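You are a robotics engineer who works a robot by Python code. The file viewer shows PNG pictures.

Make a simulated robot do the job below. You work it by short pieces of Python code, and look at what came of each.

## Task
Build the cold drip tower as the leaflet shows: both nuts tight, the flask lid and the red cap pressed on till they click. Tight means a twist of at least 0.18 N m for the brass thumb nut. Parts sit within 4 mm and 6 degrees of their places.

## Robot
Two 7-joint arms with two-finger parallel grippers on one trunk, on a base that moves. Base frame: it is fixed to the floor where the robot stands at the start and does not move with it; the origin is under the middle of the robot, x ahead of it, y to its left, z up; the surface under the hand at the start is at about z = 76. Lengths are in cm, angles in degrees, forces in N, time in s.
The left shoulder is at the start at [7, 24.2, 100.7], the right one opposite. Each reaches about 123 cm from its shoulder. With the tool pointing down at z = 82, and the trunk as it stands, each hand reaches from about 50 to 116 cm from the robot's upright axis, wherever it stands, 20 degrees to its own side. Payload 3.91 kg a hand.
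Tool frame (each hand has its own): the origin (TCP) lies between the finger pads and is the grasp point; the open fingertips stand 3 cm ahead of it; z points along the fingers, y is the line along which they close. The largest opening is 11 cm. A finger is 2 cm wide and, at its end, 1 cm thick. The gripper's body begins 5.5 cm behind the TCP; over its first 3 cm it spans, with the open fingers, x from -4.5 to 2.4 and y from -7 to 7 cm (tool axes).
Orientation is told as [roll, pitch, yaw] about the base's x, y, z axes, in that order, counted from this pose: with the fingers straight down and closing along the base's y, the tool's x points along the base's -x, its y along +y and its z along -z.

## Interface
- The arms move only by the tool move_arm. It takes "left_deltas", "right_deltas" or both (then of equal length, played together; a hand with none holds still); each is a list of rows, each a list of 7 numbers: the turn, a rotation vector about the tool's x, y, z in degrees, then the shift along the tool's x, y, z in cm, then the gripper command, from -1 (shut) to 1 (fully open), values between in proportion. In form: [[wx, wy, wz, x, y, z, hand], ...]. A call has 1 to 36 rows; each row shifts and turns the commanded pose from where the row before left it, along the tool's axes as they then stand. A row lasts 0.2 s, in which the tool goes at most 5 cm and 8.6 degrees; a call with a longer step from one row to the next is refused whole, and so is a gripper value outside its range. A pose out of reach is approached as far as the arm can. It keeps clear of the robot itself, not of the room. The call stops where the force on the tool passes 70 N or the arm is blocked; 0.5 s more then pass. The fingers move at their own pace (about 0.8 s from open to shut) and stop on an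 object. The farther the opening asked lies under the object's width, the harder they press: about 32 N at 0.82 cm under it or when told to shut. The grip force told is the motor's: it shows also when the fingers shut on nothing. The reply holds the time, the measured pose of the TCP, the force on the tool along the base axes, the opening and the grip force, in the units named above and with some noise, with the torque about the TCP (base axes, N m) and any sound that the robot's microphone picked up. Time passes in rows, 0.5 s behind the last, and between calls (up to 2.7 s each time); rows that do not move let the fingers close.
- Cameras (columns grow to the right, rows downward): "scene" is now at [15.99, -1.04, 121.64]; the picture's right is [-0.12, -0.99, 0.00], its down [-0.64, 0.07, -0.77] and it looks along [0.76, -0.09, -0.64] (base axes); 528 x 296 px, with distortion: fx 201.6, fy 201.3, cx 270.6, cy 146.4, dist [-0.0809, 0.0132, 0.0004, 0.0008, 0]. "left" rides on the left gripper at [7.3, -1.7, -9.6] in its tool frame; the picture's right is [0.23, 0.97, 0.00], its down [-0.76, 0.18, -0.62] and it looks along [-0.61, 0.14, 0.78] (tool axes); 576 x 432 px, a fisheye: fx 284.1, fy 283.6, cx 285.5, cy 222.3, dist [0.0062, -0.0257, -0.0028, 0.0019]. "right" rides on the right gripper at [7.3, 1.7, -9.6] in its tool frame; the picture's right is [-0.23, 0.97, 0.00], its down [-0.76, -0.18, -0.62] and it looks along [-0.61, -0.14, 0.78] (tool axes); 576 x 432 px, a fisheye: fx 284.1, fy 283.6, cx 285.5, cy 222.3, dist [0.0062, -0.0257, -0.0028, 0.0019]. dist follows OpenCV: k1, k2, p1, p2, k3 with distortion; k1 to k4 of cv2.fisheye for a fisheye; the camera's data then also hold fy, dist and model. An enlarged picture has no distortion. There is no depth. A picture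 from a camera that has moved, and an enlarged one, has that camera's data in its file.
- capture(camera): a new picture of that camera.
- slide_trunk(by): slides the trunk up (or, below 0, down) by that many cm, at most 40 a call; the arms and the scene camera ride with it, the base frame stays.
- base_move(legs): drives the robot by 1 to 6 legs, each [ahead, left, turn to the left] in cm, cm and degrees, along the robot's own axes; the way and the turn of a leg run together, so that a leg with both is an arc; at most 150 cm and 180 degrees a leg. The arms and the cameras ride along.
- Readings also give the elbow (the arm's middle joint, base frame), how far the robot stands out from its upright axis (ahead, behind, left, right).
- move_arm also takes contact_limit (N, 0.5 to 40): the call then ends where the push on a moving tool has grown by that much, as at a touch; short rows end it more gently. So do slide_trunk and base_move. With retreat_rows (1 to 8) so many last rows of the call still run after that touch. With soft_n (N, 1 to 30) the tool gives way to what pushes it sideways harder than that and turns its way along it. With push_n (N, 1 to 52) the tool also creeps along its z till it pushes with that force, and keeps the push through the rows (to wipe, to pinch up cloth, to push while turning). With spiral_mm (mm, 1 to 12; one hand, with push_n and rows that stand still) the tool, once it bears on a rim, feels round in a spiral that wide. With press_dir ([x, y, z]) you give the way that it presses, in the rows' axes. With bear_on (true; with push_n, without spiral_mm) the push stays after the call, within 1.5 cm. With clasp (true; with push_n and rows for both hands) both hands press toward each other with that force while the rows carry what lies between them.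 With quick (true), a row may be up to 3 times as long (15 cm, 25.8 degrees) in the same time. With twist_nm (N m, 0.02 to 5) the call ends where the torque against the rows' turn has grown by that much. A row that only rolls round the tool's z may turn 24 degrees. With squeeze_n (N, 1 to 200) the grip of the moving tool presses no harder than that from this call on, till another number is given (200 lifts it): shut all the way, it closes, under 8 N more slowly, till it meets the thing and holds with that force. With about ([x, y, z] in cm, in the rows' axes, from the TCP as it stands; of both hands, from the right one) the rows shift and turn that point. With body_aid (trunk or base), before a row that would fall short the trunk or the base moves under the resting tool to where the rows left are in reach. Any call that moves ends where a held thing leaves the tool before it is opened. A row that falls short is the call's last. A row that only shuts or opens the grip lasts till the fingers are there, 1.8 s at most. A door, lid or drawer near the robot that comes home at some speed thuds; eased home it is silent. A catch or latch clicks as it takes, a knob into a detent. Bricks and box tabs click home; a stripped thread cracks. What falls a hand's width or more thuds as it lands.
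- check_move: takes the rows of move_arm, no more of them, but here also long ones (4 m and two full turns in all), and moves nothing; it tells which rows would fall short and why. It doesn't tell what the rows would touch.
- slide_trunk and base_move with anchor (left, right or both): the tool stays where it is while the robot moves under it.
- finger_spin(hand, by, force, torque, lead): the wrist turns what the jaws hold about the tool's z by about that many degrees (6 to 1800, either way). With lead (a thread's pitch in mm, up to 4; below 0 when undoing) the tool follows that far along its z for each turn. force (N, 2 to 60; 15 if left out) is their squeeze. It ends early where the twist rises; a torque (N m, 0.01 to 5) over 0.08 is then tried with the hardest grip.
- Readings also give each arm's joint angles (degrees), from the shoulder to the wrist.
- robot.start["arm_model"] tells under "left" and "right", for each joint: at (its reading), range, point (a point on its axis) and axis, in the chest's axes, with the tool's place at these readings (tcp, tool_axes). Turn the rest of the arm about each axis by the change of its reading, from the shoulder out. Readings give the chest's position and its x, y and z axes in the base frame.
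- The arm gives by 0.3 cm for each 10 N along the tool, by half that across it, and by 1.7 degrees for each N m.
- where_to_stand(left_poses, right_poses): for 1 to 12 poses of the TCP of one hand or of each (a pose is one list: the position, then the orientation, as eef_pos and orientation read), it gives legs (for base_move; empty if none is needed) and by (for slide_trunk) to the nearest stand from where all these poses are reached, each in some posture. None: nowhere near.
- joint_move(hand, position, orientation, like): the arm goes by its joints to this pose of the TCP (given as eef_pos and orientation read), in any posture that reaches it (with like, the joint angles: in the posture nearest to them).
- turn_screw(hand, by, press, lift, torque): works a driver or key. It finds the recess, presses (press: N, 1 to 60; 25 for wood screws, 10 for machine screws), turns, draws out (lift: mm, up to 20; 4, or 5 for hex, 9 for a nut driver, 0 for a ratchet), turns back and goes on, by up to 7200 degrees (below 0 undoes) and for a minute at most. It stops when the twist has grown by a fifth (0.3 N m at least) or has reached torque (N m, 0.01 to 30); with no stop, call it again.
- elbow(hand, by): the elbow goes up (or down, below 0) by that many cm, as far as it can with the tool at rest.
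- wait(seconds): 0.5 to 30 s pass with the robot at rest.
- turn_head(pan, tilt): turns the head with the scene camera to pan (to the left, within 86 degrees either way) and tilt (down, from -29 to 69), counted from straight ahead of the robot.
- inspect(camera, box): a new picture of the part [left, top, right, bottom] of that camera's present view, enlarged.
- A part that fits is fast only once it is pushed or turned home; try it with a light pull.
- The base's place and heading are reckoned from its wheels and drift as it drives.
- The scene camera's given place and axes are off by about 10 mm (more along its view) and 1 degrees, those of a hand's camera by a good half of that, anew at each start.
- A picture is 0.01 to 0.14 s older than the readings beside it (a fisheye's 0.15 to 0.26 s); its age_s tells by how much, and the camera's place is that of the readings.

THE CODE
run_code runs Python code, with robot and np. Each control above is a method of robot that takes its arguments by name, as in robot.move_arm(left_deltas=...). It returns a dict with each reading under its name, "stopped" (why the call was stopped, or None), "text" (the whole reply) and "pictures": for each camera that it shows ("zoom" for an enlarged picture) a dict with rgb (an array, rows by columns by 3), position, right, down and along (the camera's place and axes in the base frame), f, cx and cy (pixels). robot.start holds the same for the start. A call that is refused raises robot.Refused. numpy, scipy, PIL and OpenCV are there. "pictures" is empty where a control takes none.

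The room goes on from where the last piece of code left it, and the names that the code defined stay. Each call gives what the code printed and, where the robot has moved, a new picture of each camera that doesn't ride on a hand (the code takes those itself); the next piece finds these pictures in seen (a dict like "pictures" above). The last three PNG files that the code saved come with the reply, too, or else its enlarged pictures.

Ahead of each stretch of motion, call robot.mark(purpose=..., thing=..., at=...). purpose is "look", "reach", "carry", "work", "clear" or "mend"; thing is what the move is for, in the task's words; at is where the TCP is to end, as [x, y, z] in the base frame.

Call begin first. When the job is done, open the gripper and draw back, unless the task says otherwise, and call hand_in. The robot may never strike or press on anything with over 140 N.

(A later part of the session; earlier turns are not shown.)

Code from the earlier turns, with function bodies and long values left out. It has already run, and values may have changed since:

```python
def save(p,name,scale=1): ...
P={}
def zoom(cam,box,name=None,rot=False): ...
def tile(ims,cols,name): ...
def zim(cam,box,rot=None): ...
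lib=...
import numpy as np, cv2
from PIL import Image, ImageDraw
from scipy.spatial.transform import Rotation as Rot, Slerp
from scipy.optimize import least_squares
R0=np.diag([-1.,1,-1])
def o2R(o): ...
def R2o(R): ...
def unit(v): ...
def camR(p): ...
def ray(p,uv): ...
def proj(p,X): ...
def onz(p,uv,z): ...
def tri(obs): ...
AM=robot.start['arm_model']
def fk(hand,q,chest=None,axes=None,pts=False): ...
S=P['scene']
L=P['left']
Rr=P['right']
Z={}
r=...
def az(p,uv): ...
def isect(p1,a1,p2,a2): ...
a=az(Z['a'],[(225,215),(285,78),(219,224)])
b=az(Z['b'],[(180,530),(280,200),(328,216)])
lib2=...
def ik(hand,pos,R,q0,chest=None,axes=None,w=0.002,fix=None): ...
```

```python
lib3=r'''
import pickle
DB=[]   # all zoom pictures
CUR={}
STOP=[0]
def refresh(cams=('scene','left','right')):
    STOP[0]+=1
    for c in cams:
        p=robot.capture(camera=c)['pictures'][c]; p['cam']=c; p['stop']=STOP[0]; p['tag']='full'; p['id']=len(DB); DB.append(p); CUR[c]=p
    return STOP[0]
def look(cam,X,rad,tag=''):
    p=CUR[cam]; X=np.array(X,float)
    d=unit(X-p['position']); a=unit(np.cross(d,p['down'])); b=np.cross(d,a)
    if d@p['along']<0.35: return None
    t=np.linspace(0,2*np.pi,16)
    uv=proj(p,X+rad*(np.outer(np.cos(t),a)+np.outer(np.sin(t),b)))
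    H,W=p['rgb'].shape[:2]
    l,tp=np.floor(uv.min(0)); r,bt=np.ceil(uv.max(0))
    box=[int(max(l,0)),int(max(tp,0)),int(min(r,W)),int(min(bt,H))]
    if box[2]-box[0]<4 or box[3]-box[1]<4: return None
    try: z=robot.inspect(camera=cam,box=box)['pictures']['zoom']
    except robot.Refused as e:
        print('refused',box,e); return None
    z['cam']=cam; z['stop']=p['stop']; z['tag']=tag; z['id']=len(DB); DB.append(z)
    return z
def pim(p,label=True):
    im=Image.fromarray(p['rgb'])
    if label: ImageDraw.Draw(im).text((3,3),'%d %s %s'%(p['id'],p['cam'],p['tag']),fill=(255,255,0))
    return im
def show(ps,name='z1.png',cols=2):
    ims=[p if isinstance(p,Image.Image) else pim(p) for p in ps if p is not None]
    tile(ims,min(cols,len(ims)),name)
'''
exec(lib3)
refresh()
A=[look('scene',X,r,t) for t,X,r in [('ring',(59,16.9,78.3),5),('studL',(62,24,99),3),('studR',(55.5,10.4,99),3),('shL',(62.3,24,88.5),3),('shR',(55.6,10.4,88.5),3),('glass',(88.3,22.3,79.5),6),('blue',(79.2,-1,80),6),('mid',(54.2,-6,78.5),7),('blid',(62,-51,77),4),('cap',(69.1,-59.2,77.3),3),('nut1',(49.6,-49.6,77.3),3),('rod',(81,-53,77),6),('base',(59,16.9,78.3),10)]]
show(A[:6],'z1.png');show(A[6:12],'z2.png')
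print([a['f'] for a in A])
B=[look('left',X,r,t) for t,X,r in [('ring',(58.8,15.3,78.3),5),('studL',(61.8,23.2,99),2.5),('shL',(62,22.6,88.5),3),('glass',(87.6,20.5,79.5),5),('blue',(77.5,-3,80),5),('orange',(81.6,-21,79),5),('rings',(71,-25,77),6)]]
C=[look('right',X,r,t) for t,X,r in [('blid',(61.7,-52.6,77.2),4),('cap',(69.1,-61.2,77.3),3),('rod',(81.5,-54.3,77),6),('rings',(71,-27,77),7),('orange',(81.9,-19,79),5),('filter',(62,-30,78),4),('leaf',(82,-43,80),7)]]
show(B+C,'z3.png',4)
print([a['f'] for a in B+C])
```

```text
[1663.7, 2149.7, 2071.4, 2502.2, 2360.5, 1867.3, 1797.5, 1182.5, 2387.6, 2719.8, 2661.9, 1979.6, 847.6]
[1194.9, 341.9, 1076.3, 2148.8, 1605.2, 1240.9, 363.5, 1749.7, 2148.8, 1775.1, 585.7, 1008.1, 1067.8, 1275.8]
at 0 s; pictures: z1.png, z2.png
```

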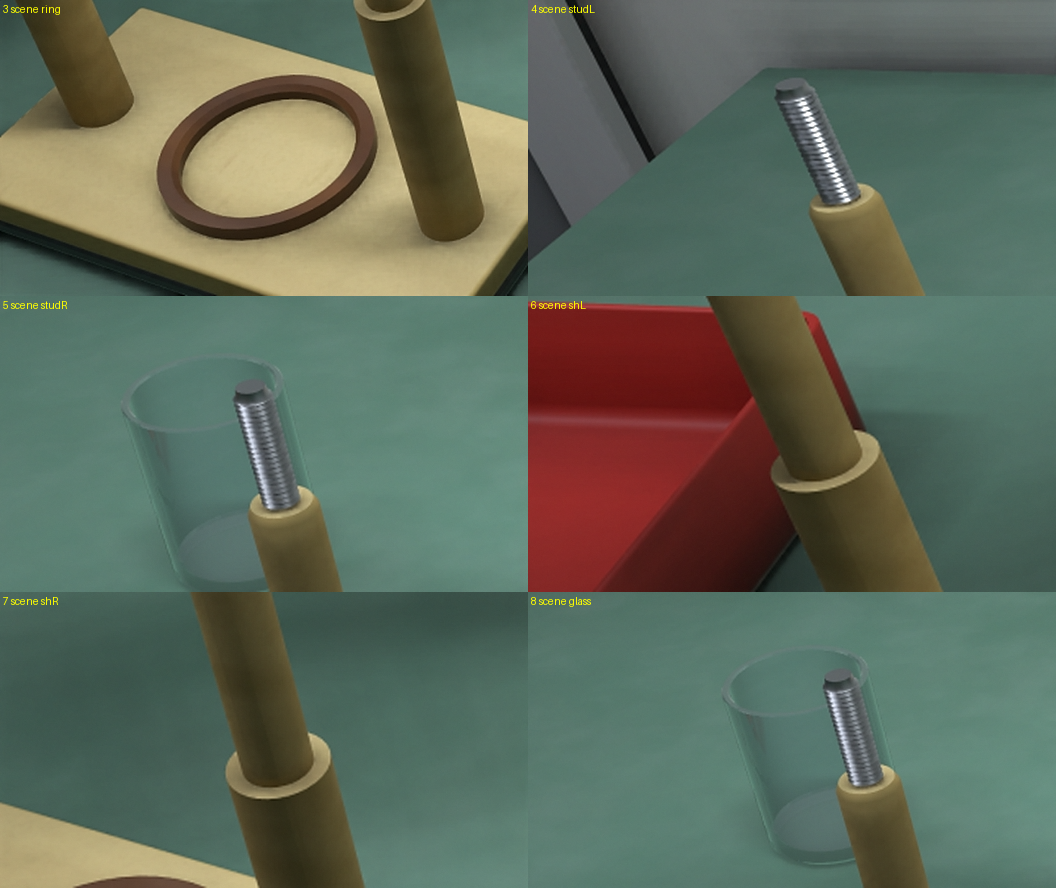

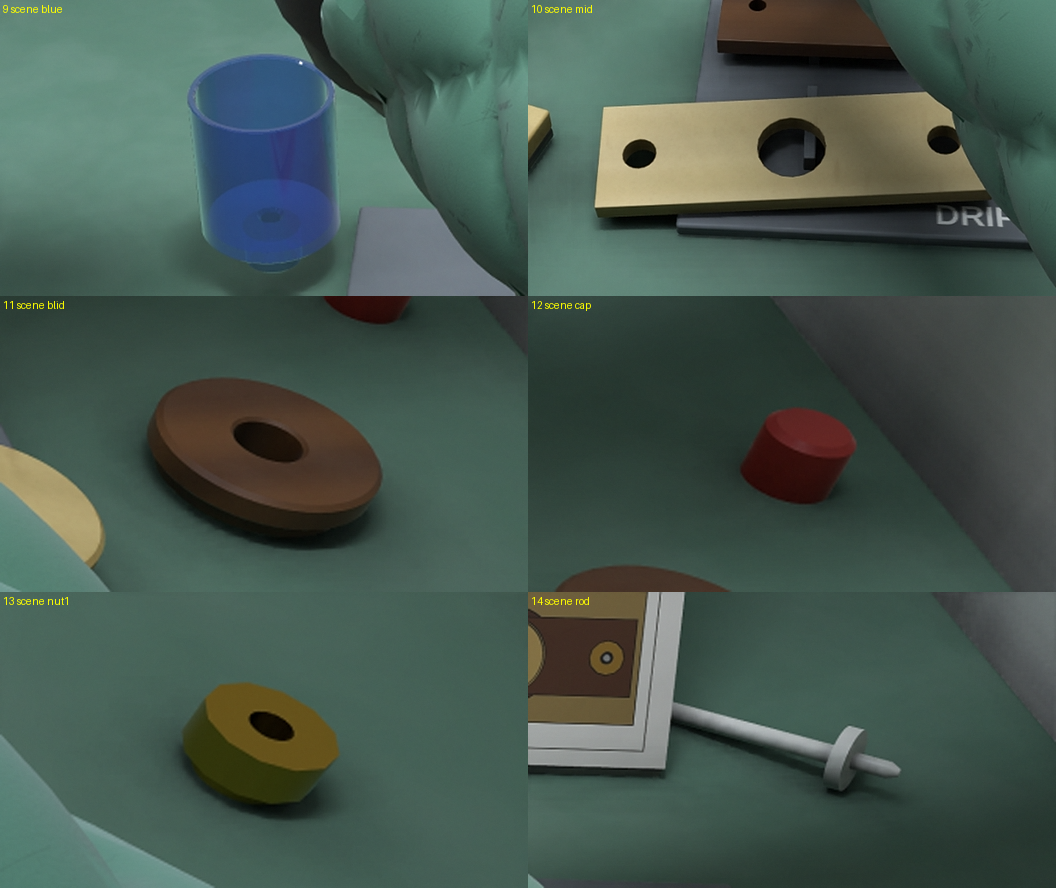

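View /workdir/runs/start0/z3.png

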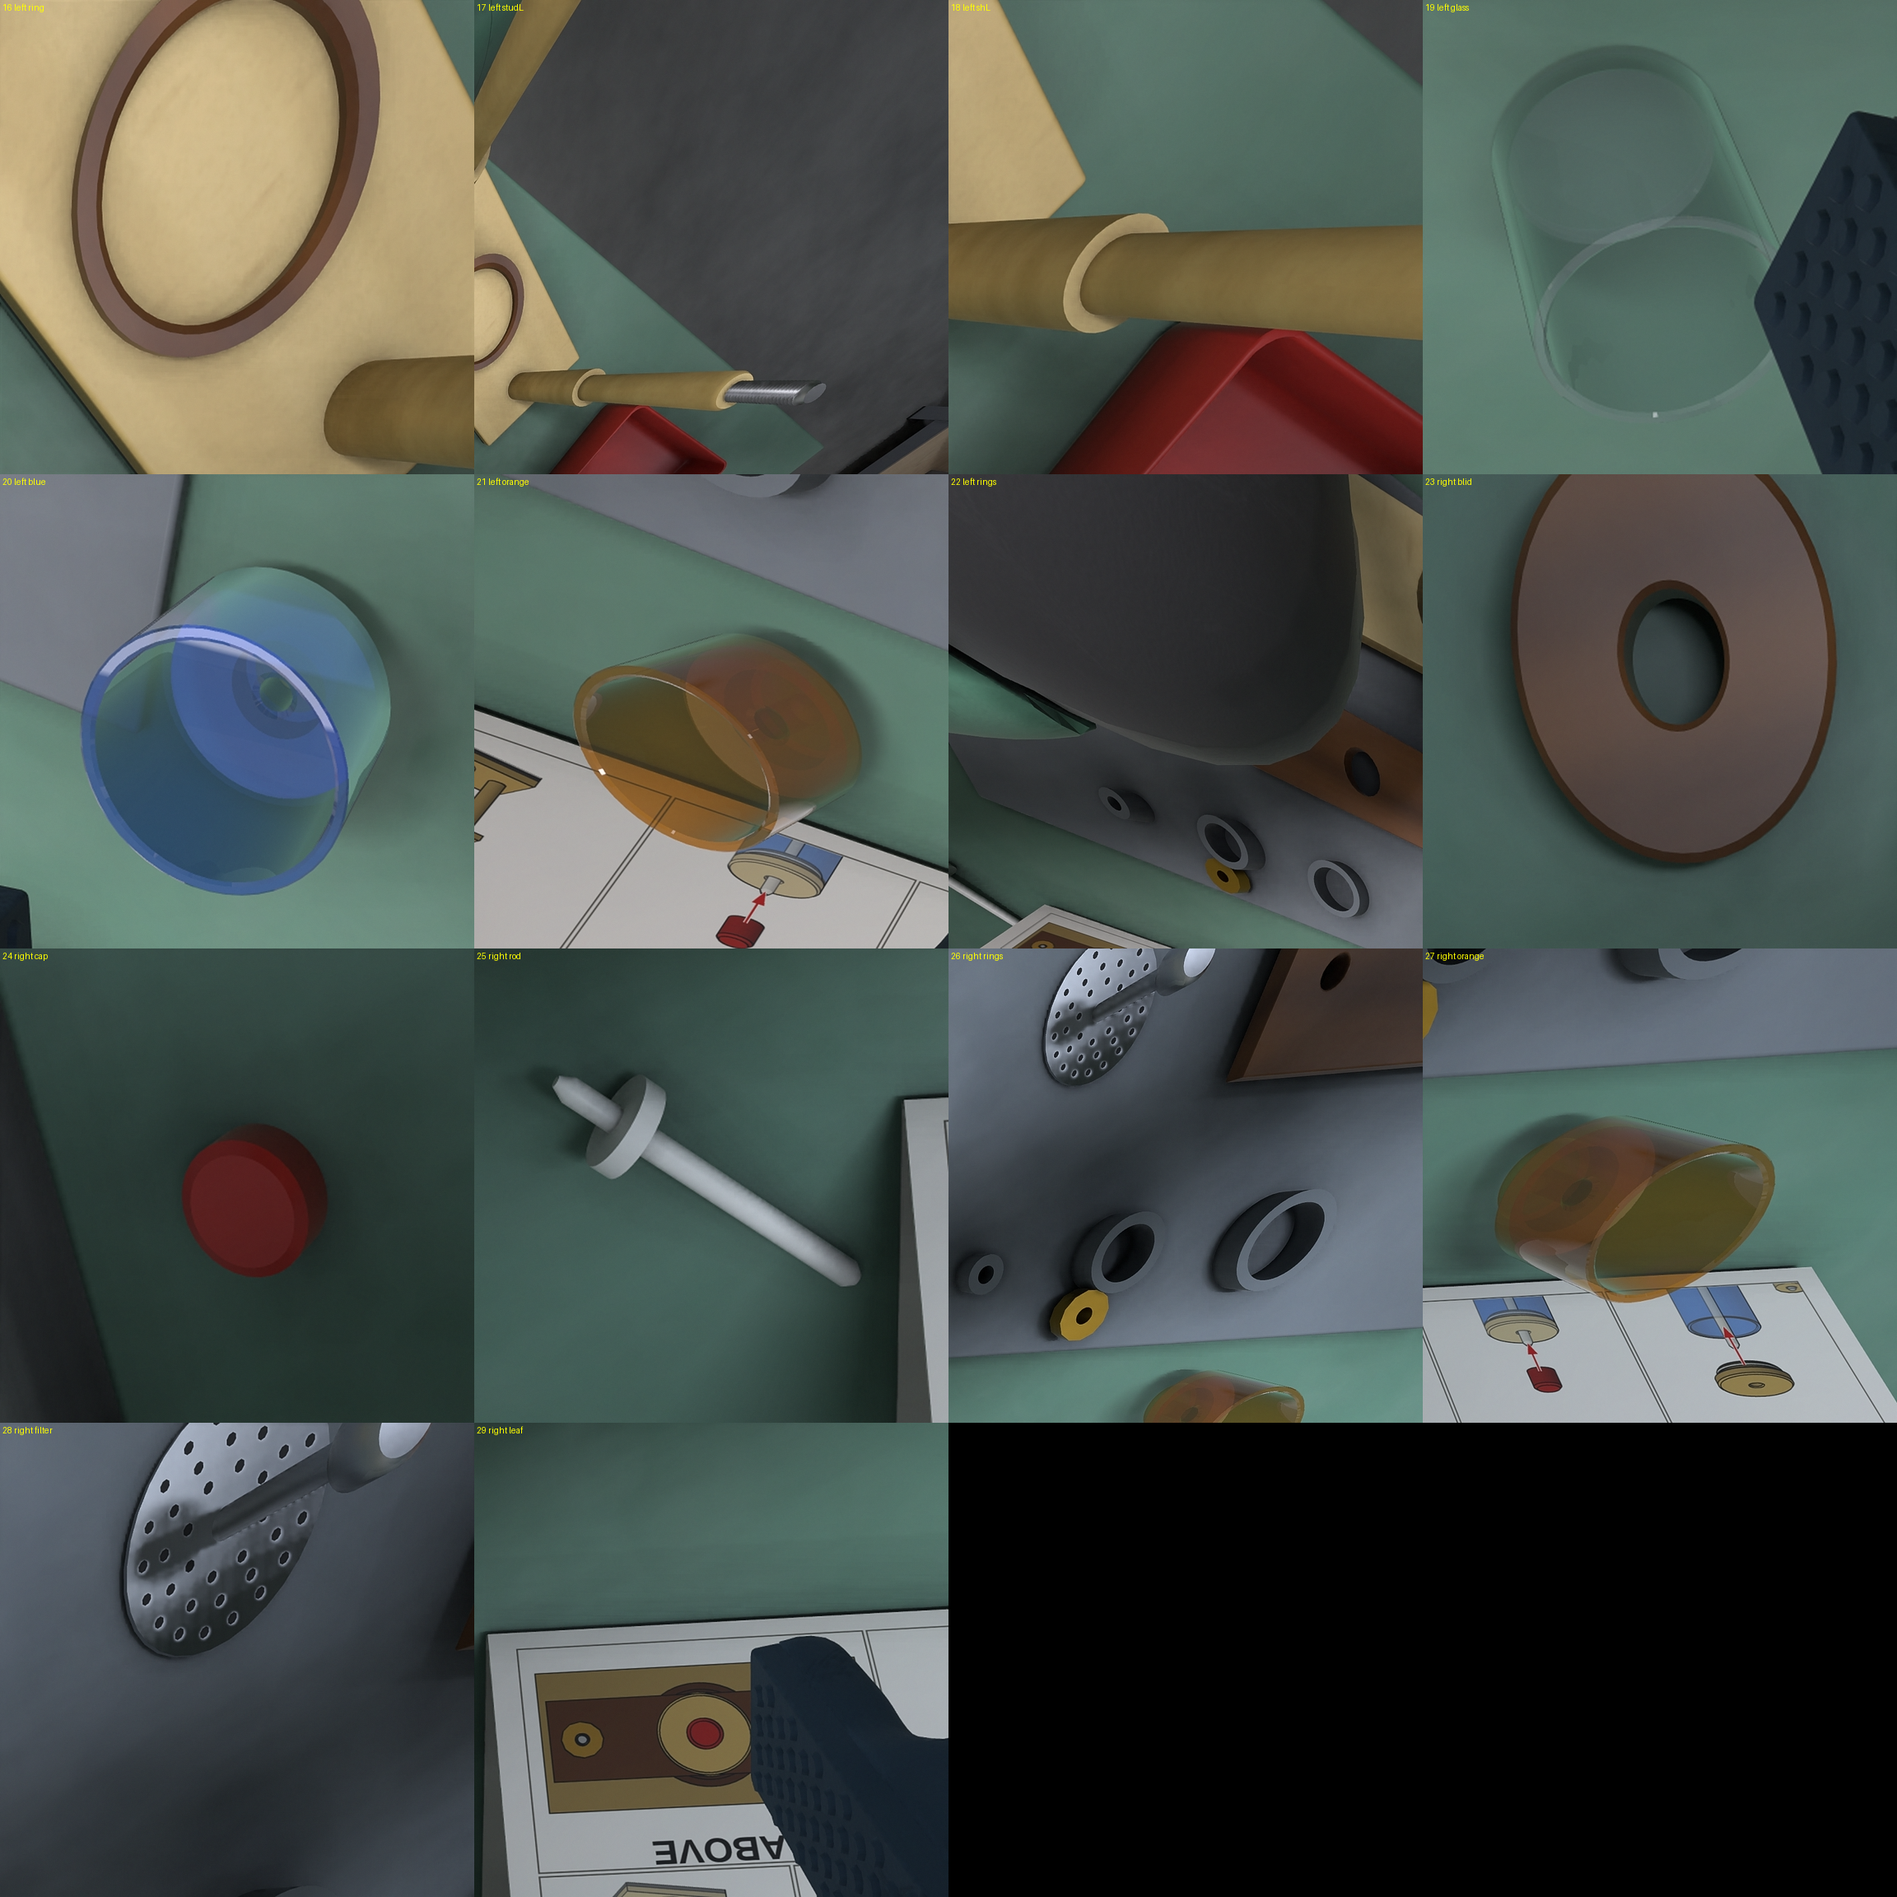

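```python
print('door foot',onz(S,(55,172),0),'cab',onz(S,(32,190),0),onz(L,(505,243),0),onz(L,(572,152),0))
print('chair',onz(S,(290,257),0),onz(S,(334,279),0))
for dx,dy,dz in [(0,27,25),(-3,27,25)]:
    ch=np.array(robot.start['chest position'])+[dx,dy,dz]
    print('--',dx,dy,dz)
    for n,pos,o in [('lid',(62,-52,79),0),('nut',(50,-50,79),0),('cap',(69,-61,79),0),('rod',(81,-55,79),40),('shelf',(54,-6,80),90),('towerlow',(59,16,87),63),('towertop',(59,16,112),63),('postR',(55.5,9.5,103),0)]:
        for j3 in [-20,-60]:
            q,e,pt=ik('right',np.array(pos),o2R([0,0,o]),[40,10,j3,95,30,-100,20],ch,fix={2:j3})
            print(n,q.round(0),round(e,2),pt[3].round(0))
```

```text
door foot [147.56 175.27   0.  ] cab [128.05 181.31   0.  ] [137.26 180.93   0.  ] [ 52.09 197.92   0.  ]
chair [ 60.5  -17.74   0.  ] [ 45.89 -39.16  -0.  ]
-- 0 27 25
lid [ 10.  72. -20.  84.  73. -79.  -0.] 0.0 [ 13. -48. 109.]
lid [ 38.  80. -60.  84.  84. -68.   2.] 0.0 [ 16. -50. 117.]
nut [-33.  74.  15.  98.  74. -75.   4.] 0.38 [  2. -50. 112.]
nut [-33.  77.  13.  97.  76. -72.   5.] 0.96 [  4. -50. 114.]
cap [ 27.  61. -20.  61.  63. -86. -16.] 0.0 [ 22. -44. 103.]
cap [ 46.  71. -60.  61.  84. -73. -12.] 0.0 [ 23. -47. 113.]
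rod [ 42.  48. -20.  48.  48. -90. -59.] 0.0 [ 35. -36. 100.]
rod [ 55.  57. -60.  48.  76. -78. -52.] 0.0 [ 34. -41. 109.]
shelf [   6.   45.  -20.  125.   46. -107.  -51.] 0.0 [ 15. -34.  87.]
shelf [ 35.  65. -60. 125.  60. -84. -35.] 0.0 [ 23. -45. 106.]
towerlow [  32.   31.  -45.  122.   49. -115.   -2.] 0.22 [ 34. -23.  87.]
towerlow [  44.   39.  -60.  122.   58. -105.    6.] 0.0 [ 39. -28.  95.]
towertop [  66.   38.  -56.  126.   85. -115.   18.] 0.25 [ 48. -28. 110.]
towertop [  69.   40.  -60.  126.   86. -112.   19.] 0.0 [ 49. -29. 112.]
postR [  49.   45.  -48.  132.   75. -115.   74.] 0.24 [ 39. -33. 101.]
postR [  59.   49.  -60.  132.   79. -107.   76.] 0.0 [ 40. -36. 108.]
-- -3 27 25
lid [ 15.  68. -20.  80.  69. -83.  -2.] 0.0 [ 13. -47. 106.]
lid [ 41.  77. -60.  80.  83. -70.   1.] 0.0 [ 15. -49. 115.]
nut [-11.  90. -20.  96.  86. -59.   7.] 0.0 [  7. -51. 124.]
nut [ 29.  90. -60.  96.  87. -59.   7.] 0.0 [  7. -51. 124.]
cap [ 32.  58. -20.  56.  59. -88. -19.] 0.0 [ 23. -42. 102.]
cap [ 49.  67. -60.  56.  82. -75. -14.] 0.0 [ 23. -46. 111.]
rod [ 48.  44. -20.  40.  44. -89. -62.] 0.0 [ 36. -34. 102.]
rod [ 59.  53. -60.  40.  75. -79. -56.] 0.0 [ 35. -38. 109.]
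shelf [   9.   42.  -20.  121.   45. -108.  -53.] 0.0 [ 14. -33.  86.]
shelf [ 37.  63. -60. 121.  61. -85. -37.] 0.0 [ 22. -44. 105.]
towerlow [  33.   30.  -44.  118.   49. -115.   -5.] 0.21 [ 32. -22.  87.]
towerlow [  45.   38.  -60.  118.   59. -104.    4.] 0.0 [ 37. -28.  96.]
towertop [  67.   37.  -56.  122.   84. -115.   15.] 0.25 [ 46. -28. 110.]
towertop [  70.   39.  -60.  122.   85. -113.   15.] 0.0 [ 46. -29. 112.]
postR [  50.   44.  -48.  128.   74. -115.   71.] 0.24 [ 37. -33. 101.]
postR [  60.   48.  -60.  128.   78. -107.   73.] 0.0 [ 38. -35. 108.]
at 0 s; pictures: none, as the robot has not moved
```

```python
LAST={}
def rep(r,h=None):
    LAST.update(r)
    print('t',r.get('time'),'stopped:',r['stopped'])
    for k in (['left','right'] if h is None else [h]):
        print(k,'pos',r[k+'_eef_pos'],'ori',r[k+'_orientation'],'F',r[k+'_contact_force'],'M',r[k+'_moment'],'w',r[k+'_grip_width'],'gf',r[k+'_finger_force'],'q',r[k+'_joint angles'],'elb',r[k+'_elbow'])
    known=set(robot.start.keys())
    for k,v in r.items():
        if k not in known: print('  *',k,v)
robot.mark(purpose='reach',thing='clear glass and the tower base (stand in front of the work)',at=[72.8,36.2,127.3])
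r=robot.slide_trunk(by=22); rep(r)
print(refresh())
A=[look('scene',X,r_,t) for t,X,r_ in [('base',(59,16.9,78.3),10),('right',(66,-52,77),16),('mat',(62,-15,77),16),('leaf',(86,-33,88),16)]]
B=[look('left',X,r_,t) for t,X,r_ in [('base',(59,16,78.3),12),('mat',(70,-20,77),14)]]+[look('right',X,r_,t) for t,X,r_ in [('right',(68,-52,77),16),('mat',(70,-25,77),14)]]
r=robot.base_move(legs=[[0,30,0]]); rep(r); print(r['text'])
print(refresh())
show(A,'z1.png'); show(B,'z2.png'); show([CUR['left'],CUR['right']],'z3.png')
```

```text
t 3.2 stopped: None
left pos [72.81, 6.22, 127.04] ori [0.0, 0.1, 0.0] F [0.0, -1.1, 0.0] M [-0.01, 0.0, 0.0] w 11.03 gf 0.1 q [90.6, 29.9, -63.9, 102.5, 96.1, -115.4, 74.0] elb [55.66, 48.14, 125.1]
right pos [72.11, -51.6, 124.58] ori [0.0, 0.1, 0.0] F [0.4, -0.8, 0.6] M [0.0, -0.02, -0.01] w 11.01 gf 0.1 q [87.9, -20.9, 63.6, 100.3, -92.2, -115.4, -79.3] elb [58.82, -8.22, 122.59]
2
t 5.9 stopped: None
left pos [72.99, 35.33, 127.13] ori [-0.1, 0.1, -0.1] F [0.5, 0.1, 0.2] M [0.01, 0.04, -0.01] w 11.03 gf 0.2 q [90.6, 29.9, -63.9, 102.5, 96.1, -115.4, 74.0] elb [55.61, 77.37, 124.81]
right pos [72.09, -22.5, 124.8] ori [-0.1, 0.1, -0.1] F [-0.4, 0.1, -0.1] M [-0.04, 0.0, 0.0] w 11.01 gf 0.1 q [87.9, -20.8, 63.6, 100.3, -92.2, -115.5, -79.4] elb [59.05, 20.8, 122.81]
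time: 5.9
left_eef_pos: [72.99, 35.33, 127.13]
left_orientation: [-0.1, 0.1, -0.1]
left_contact_force: [0.5, 0.1, 0.2]
left_moment: [0.01, 0.04, -0.01]
left_grip_width: 11.03
left_finger_force: 0.2
left_joint angles: [90.6, 29.9, -63.9, 102.5, 96.1, -115.4, 74.0]
left_elbow: [55.61, 77.37, 124.81]
right_eef_pos: [72.09, -22.5, 124.8]
right_orientation: [-0.1, 0.1, -0.1]
right_contact_force: [-0.4, 0.1, -0.1]
right_moment: [-0.04, 0.0, 0.0]
right_grip_width: 11.01
right_finger_force: 0.1
right_joint angles: [87.9, -20.8, 63.6, 100.3, -92.2, -115.5, -79.4]
right_elbow: [59.05, 20.8, 122.81]
trunk travel left (down, up): [-67.5, 26.5]
robot x, y, heading: [-0.27, 28.62, -0.3]
stands out: [78.6, 27.0, 57.7, 58.5]
chest position: [1.41, 29.21, 122.89]
chest axes: [[0.9999, -0.002, -0.0111], [0.002, 1.0, -0.0015], [0.0111, 0.0014, 0.9999]]
head pan, tilt: [-6.7, 39.2]
3
at 6 s; pictures: scene, z1.png, z2.png, z3.png
```

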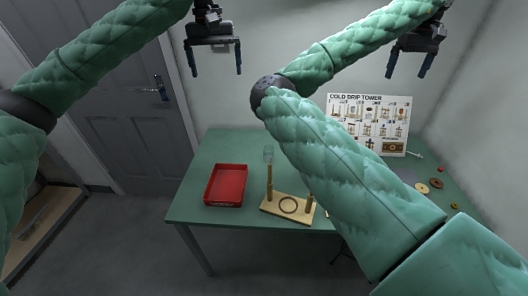

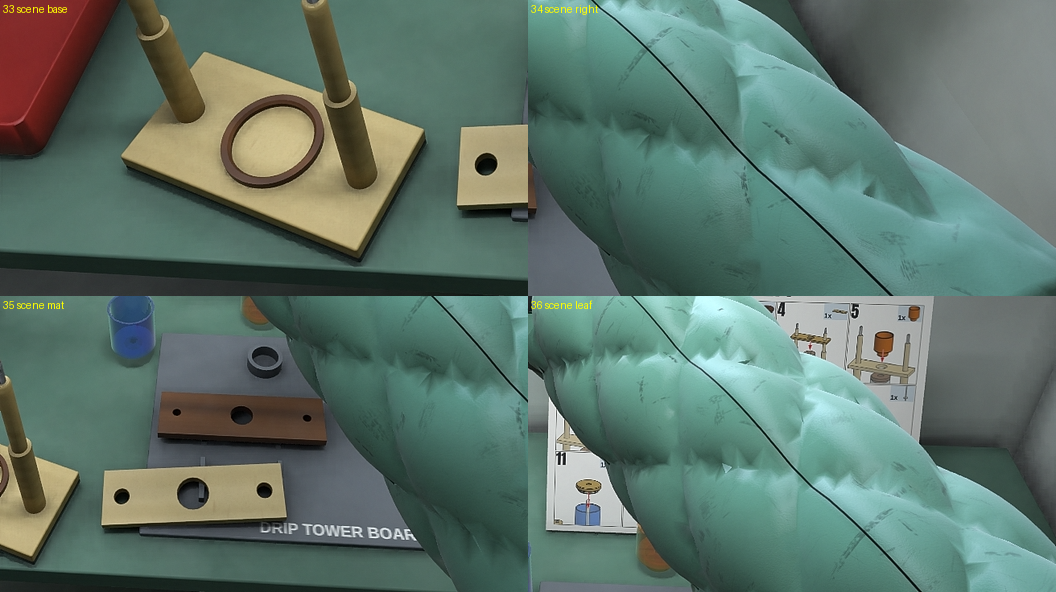

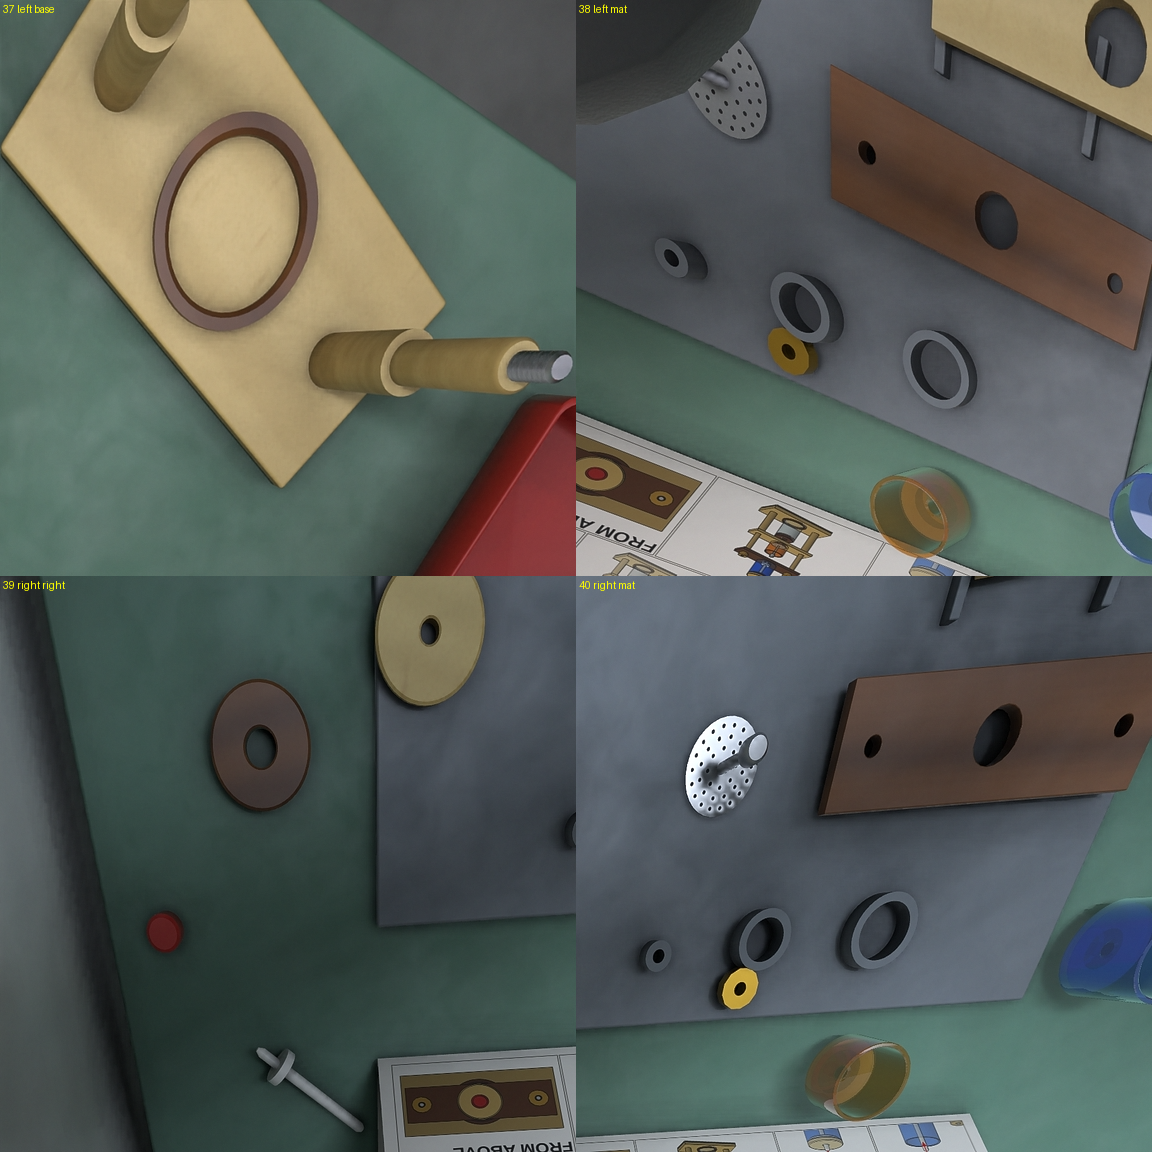

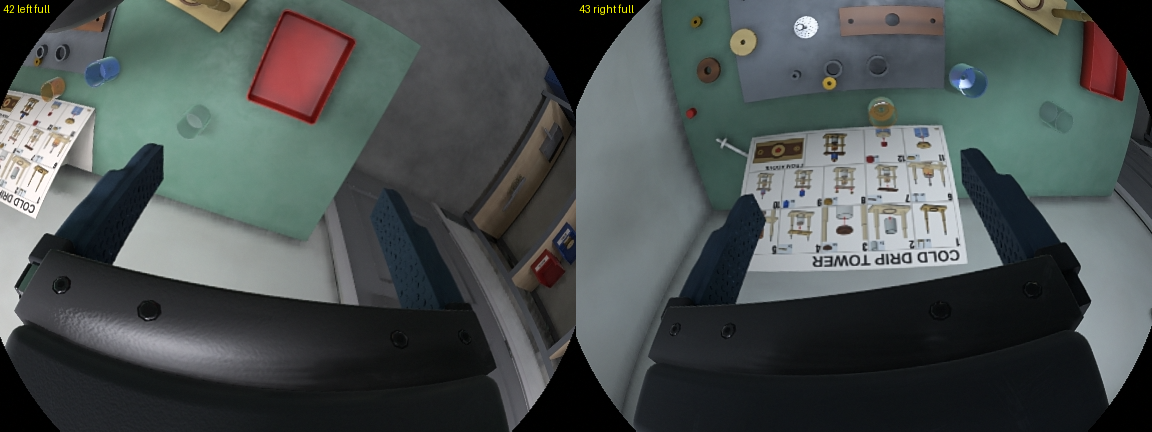

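```python
def zbox(cam,box,tag=''):
    z=robot.inspect(camera=cam,box=box)['pictures']['zoom']
    z['cam']=cam; z['stop']=CUR[cam]['stop']; z['tag']=tag; z['id']=len(DB); DB.append(z); return z
A=[zbox('scene',b,'leaf') for b in [[322,90,372,118],[366,90,416,118],[322,112,372,140],[366,112,416,140],[322,134,372,162],[366,134,416,162]]]
show(A,'z1.png')
B=[zbox('right',b,'leaf') for b in [[275,180,395,275],[165,180,285,275],[275,115,385,200],[165,115,285,200]]]
show([pim(b).rotate(180) for b in B],'z2.png')
C=[zbox('left',b,'leaf') for b in [[20,75,110,165],[15,140,85,220]]]+[zbox('left',b,'finger') for b in [[105,135,175,205],[360,180,430,250]]]+[zbox('right',b,'finger') for b in [[125,185,195,255],[375,140,445,210]]]
show(C,'z3.png')
```

```text
at 6 s; pictures: z1.png, z2.png, z3.png
```

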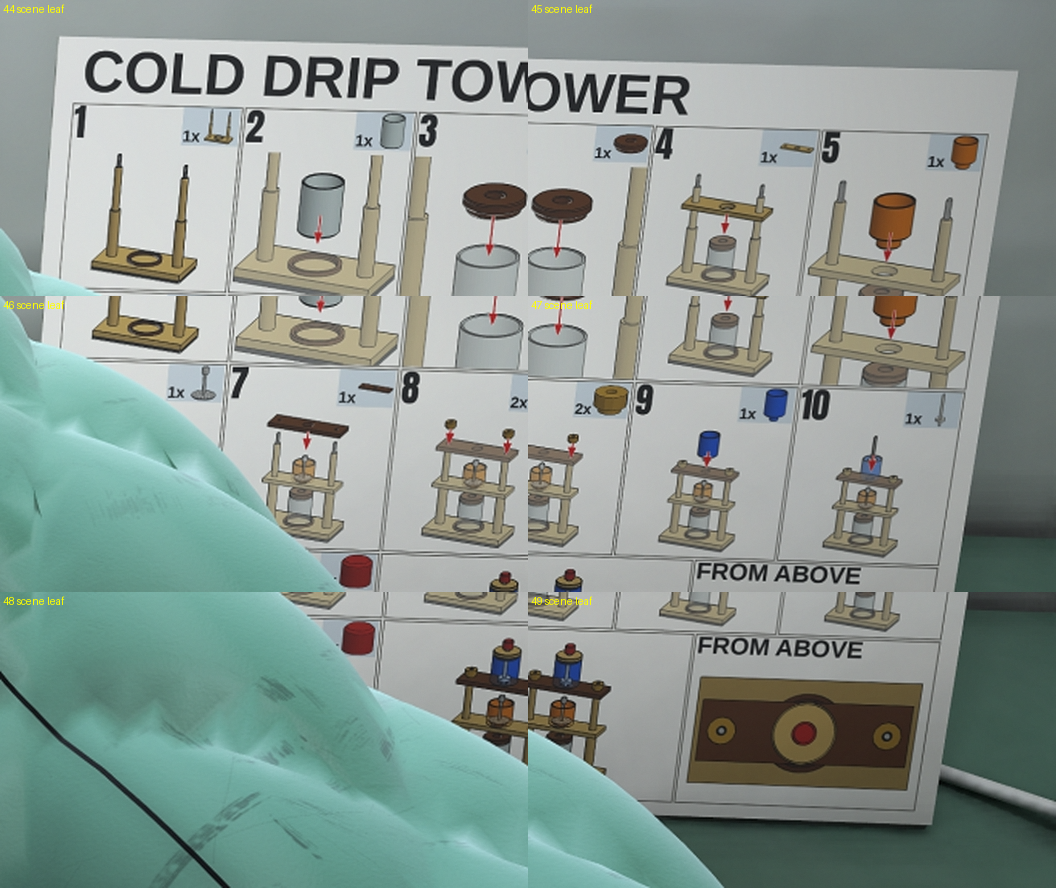

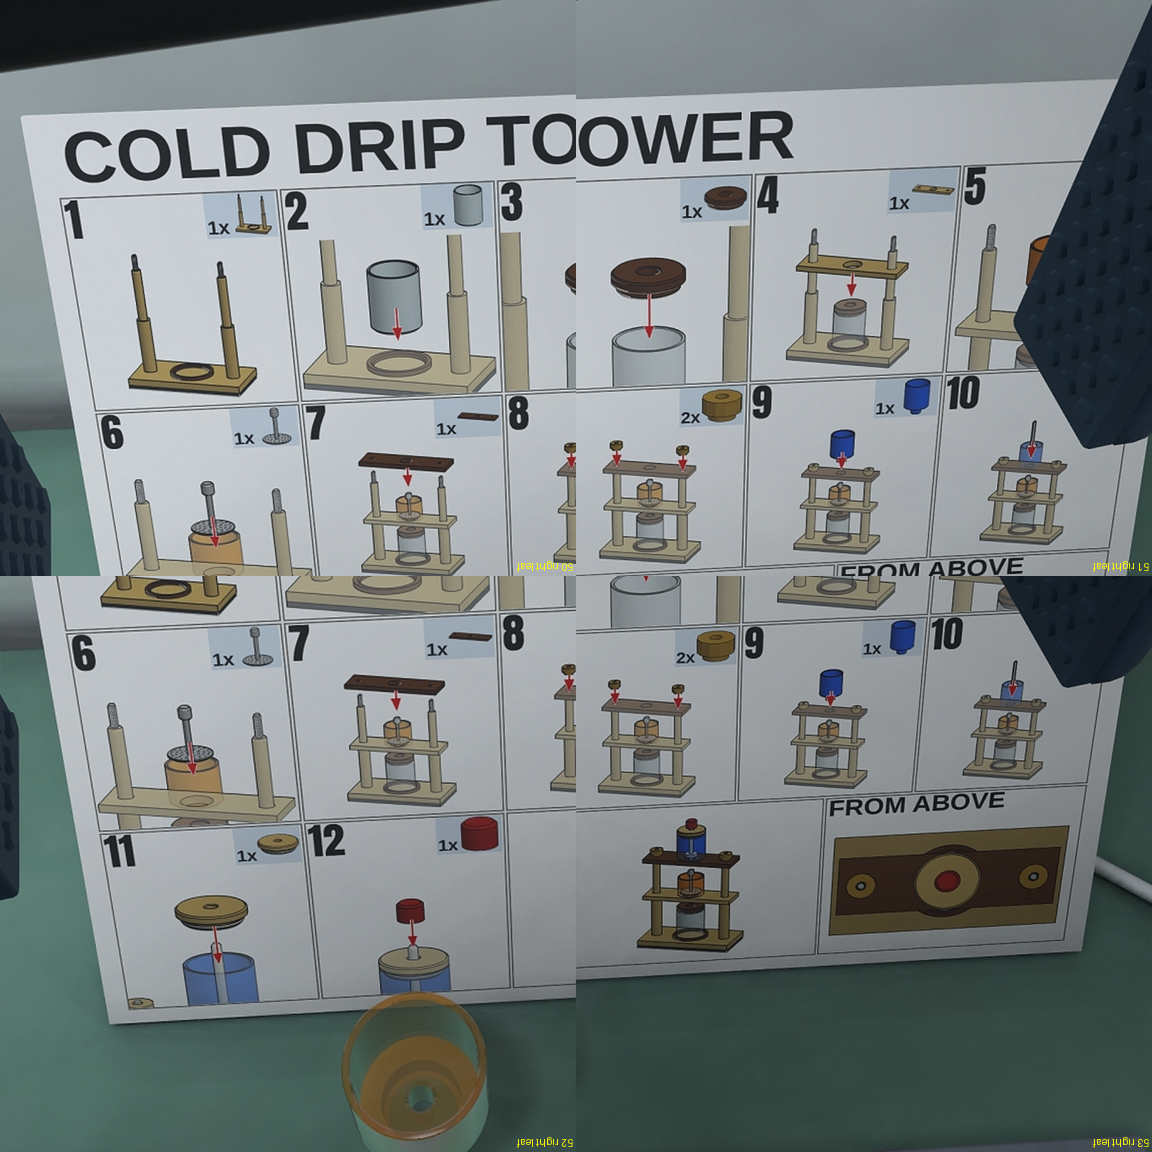

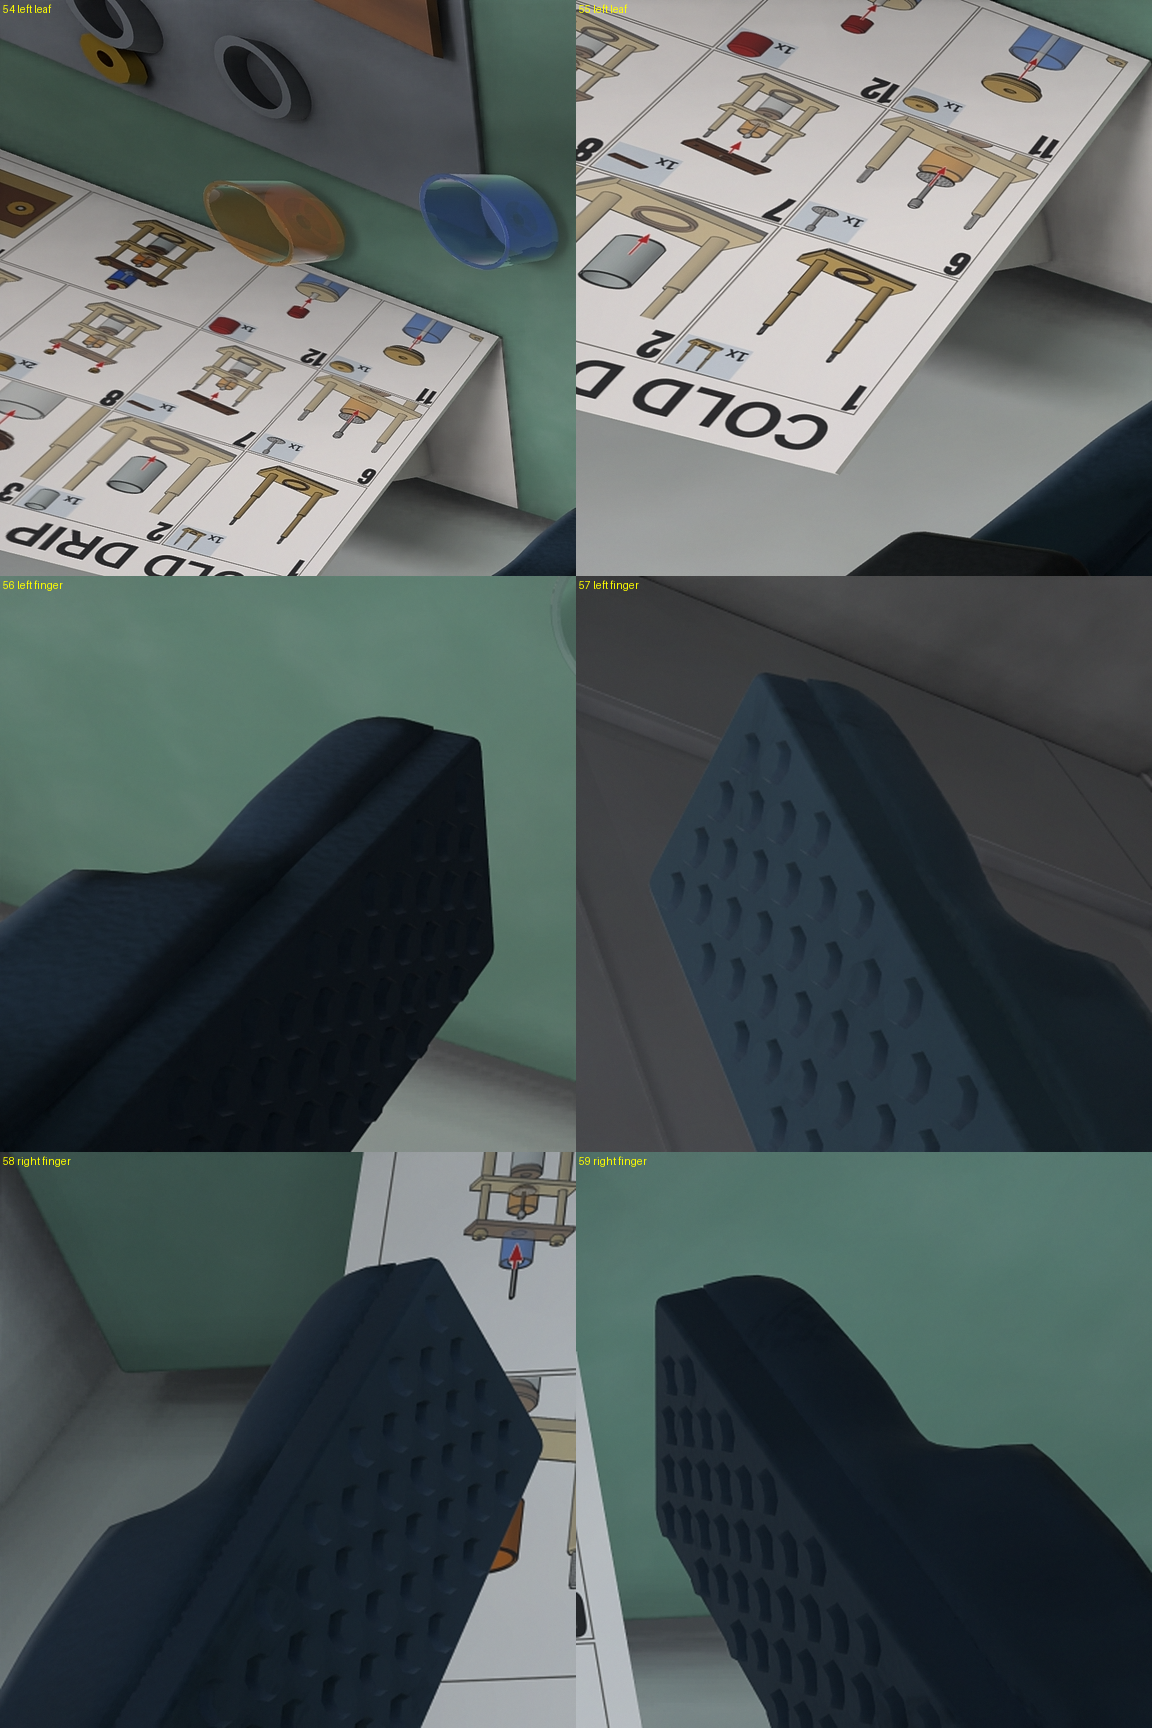

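```python
A=[look('scene',X,r,t) for t,X,r in [('ring',(59,16.5,78.3),6),('studL',(62,23.5,99),4),('glass',(88,22,79.5),7),('blid',(62,-51,77),6),('llid',(57,-41,78),6),('cap',(69.1,-59.2,77.3),5),('nut1',(49.6,-49.6,77.3),5),('rod',(81,-53,77),7)]]
show(A,'z1.png')
B=[look('left',X,r,t) for t,X,r in [('ring',(59,15.5,78.3),6),('glass',(87.6,20.5,79.5),6),('blue',(77.5,-3,80),6)]]
B+=[look('right',X,r,t) for t,X,r in [('ring',(59,16.5,78.3),6),('glass',(87.6,21.5,79.5),7),('blue',(78,-2,80),6)]]
show(B,'z2.png',3)
C=[look('right',X,r,t) for t,X,r in [('blid',(61.7,-52.6,77.2),6),('llid',(57,-42,78),6),('nut1',(49.6,-51,77.3),5),('rod',(81.5,-54.3,77),7),('rings',(71,-26,77),9),('top',(61,-16,78),11)]]
show(C,'z3.png',3)
```

```text
at 6 s; pictures: z1.png, z2.png, z3.png
```

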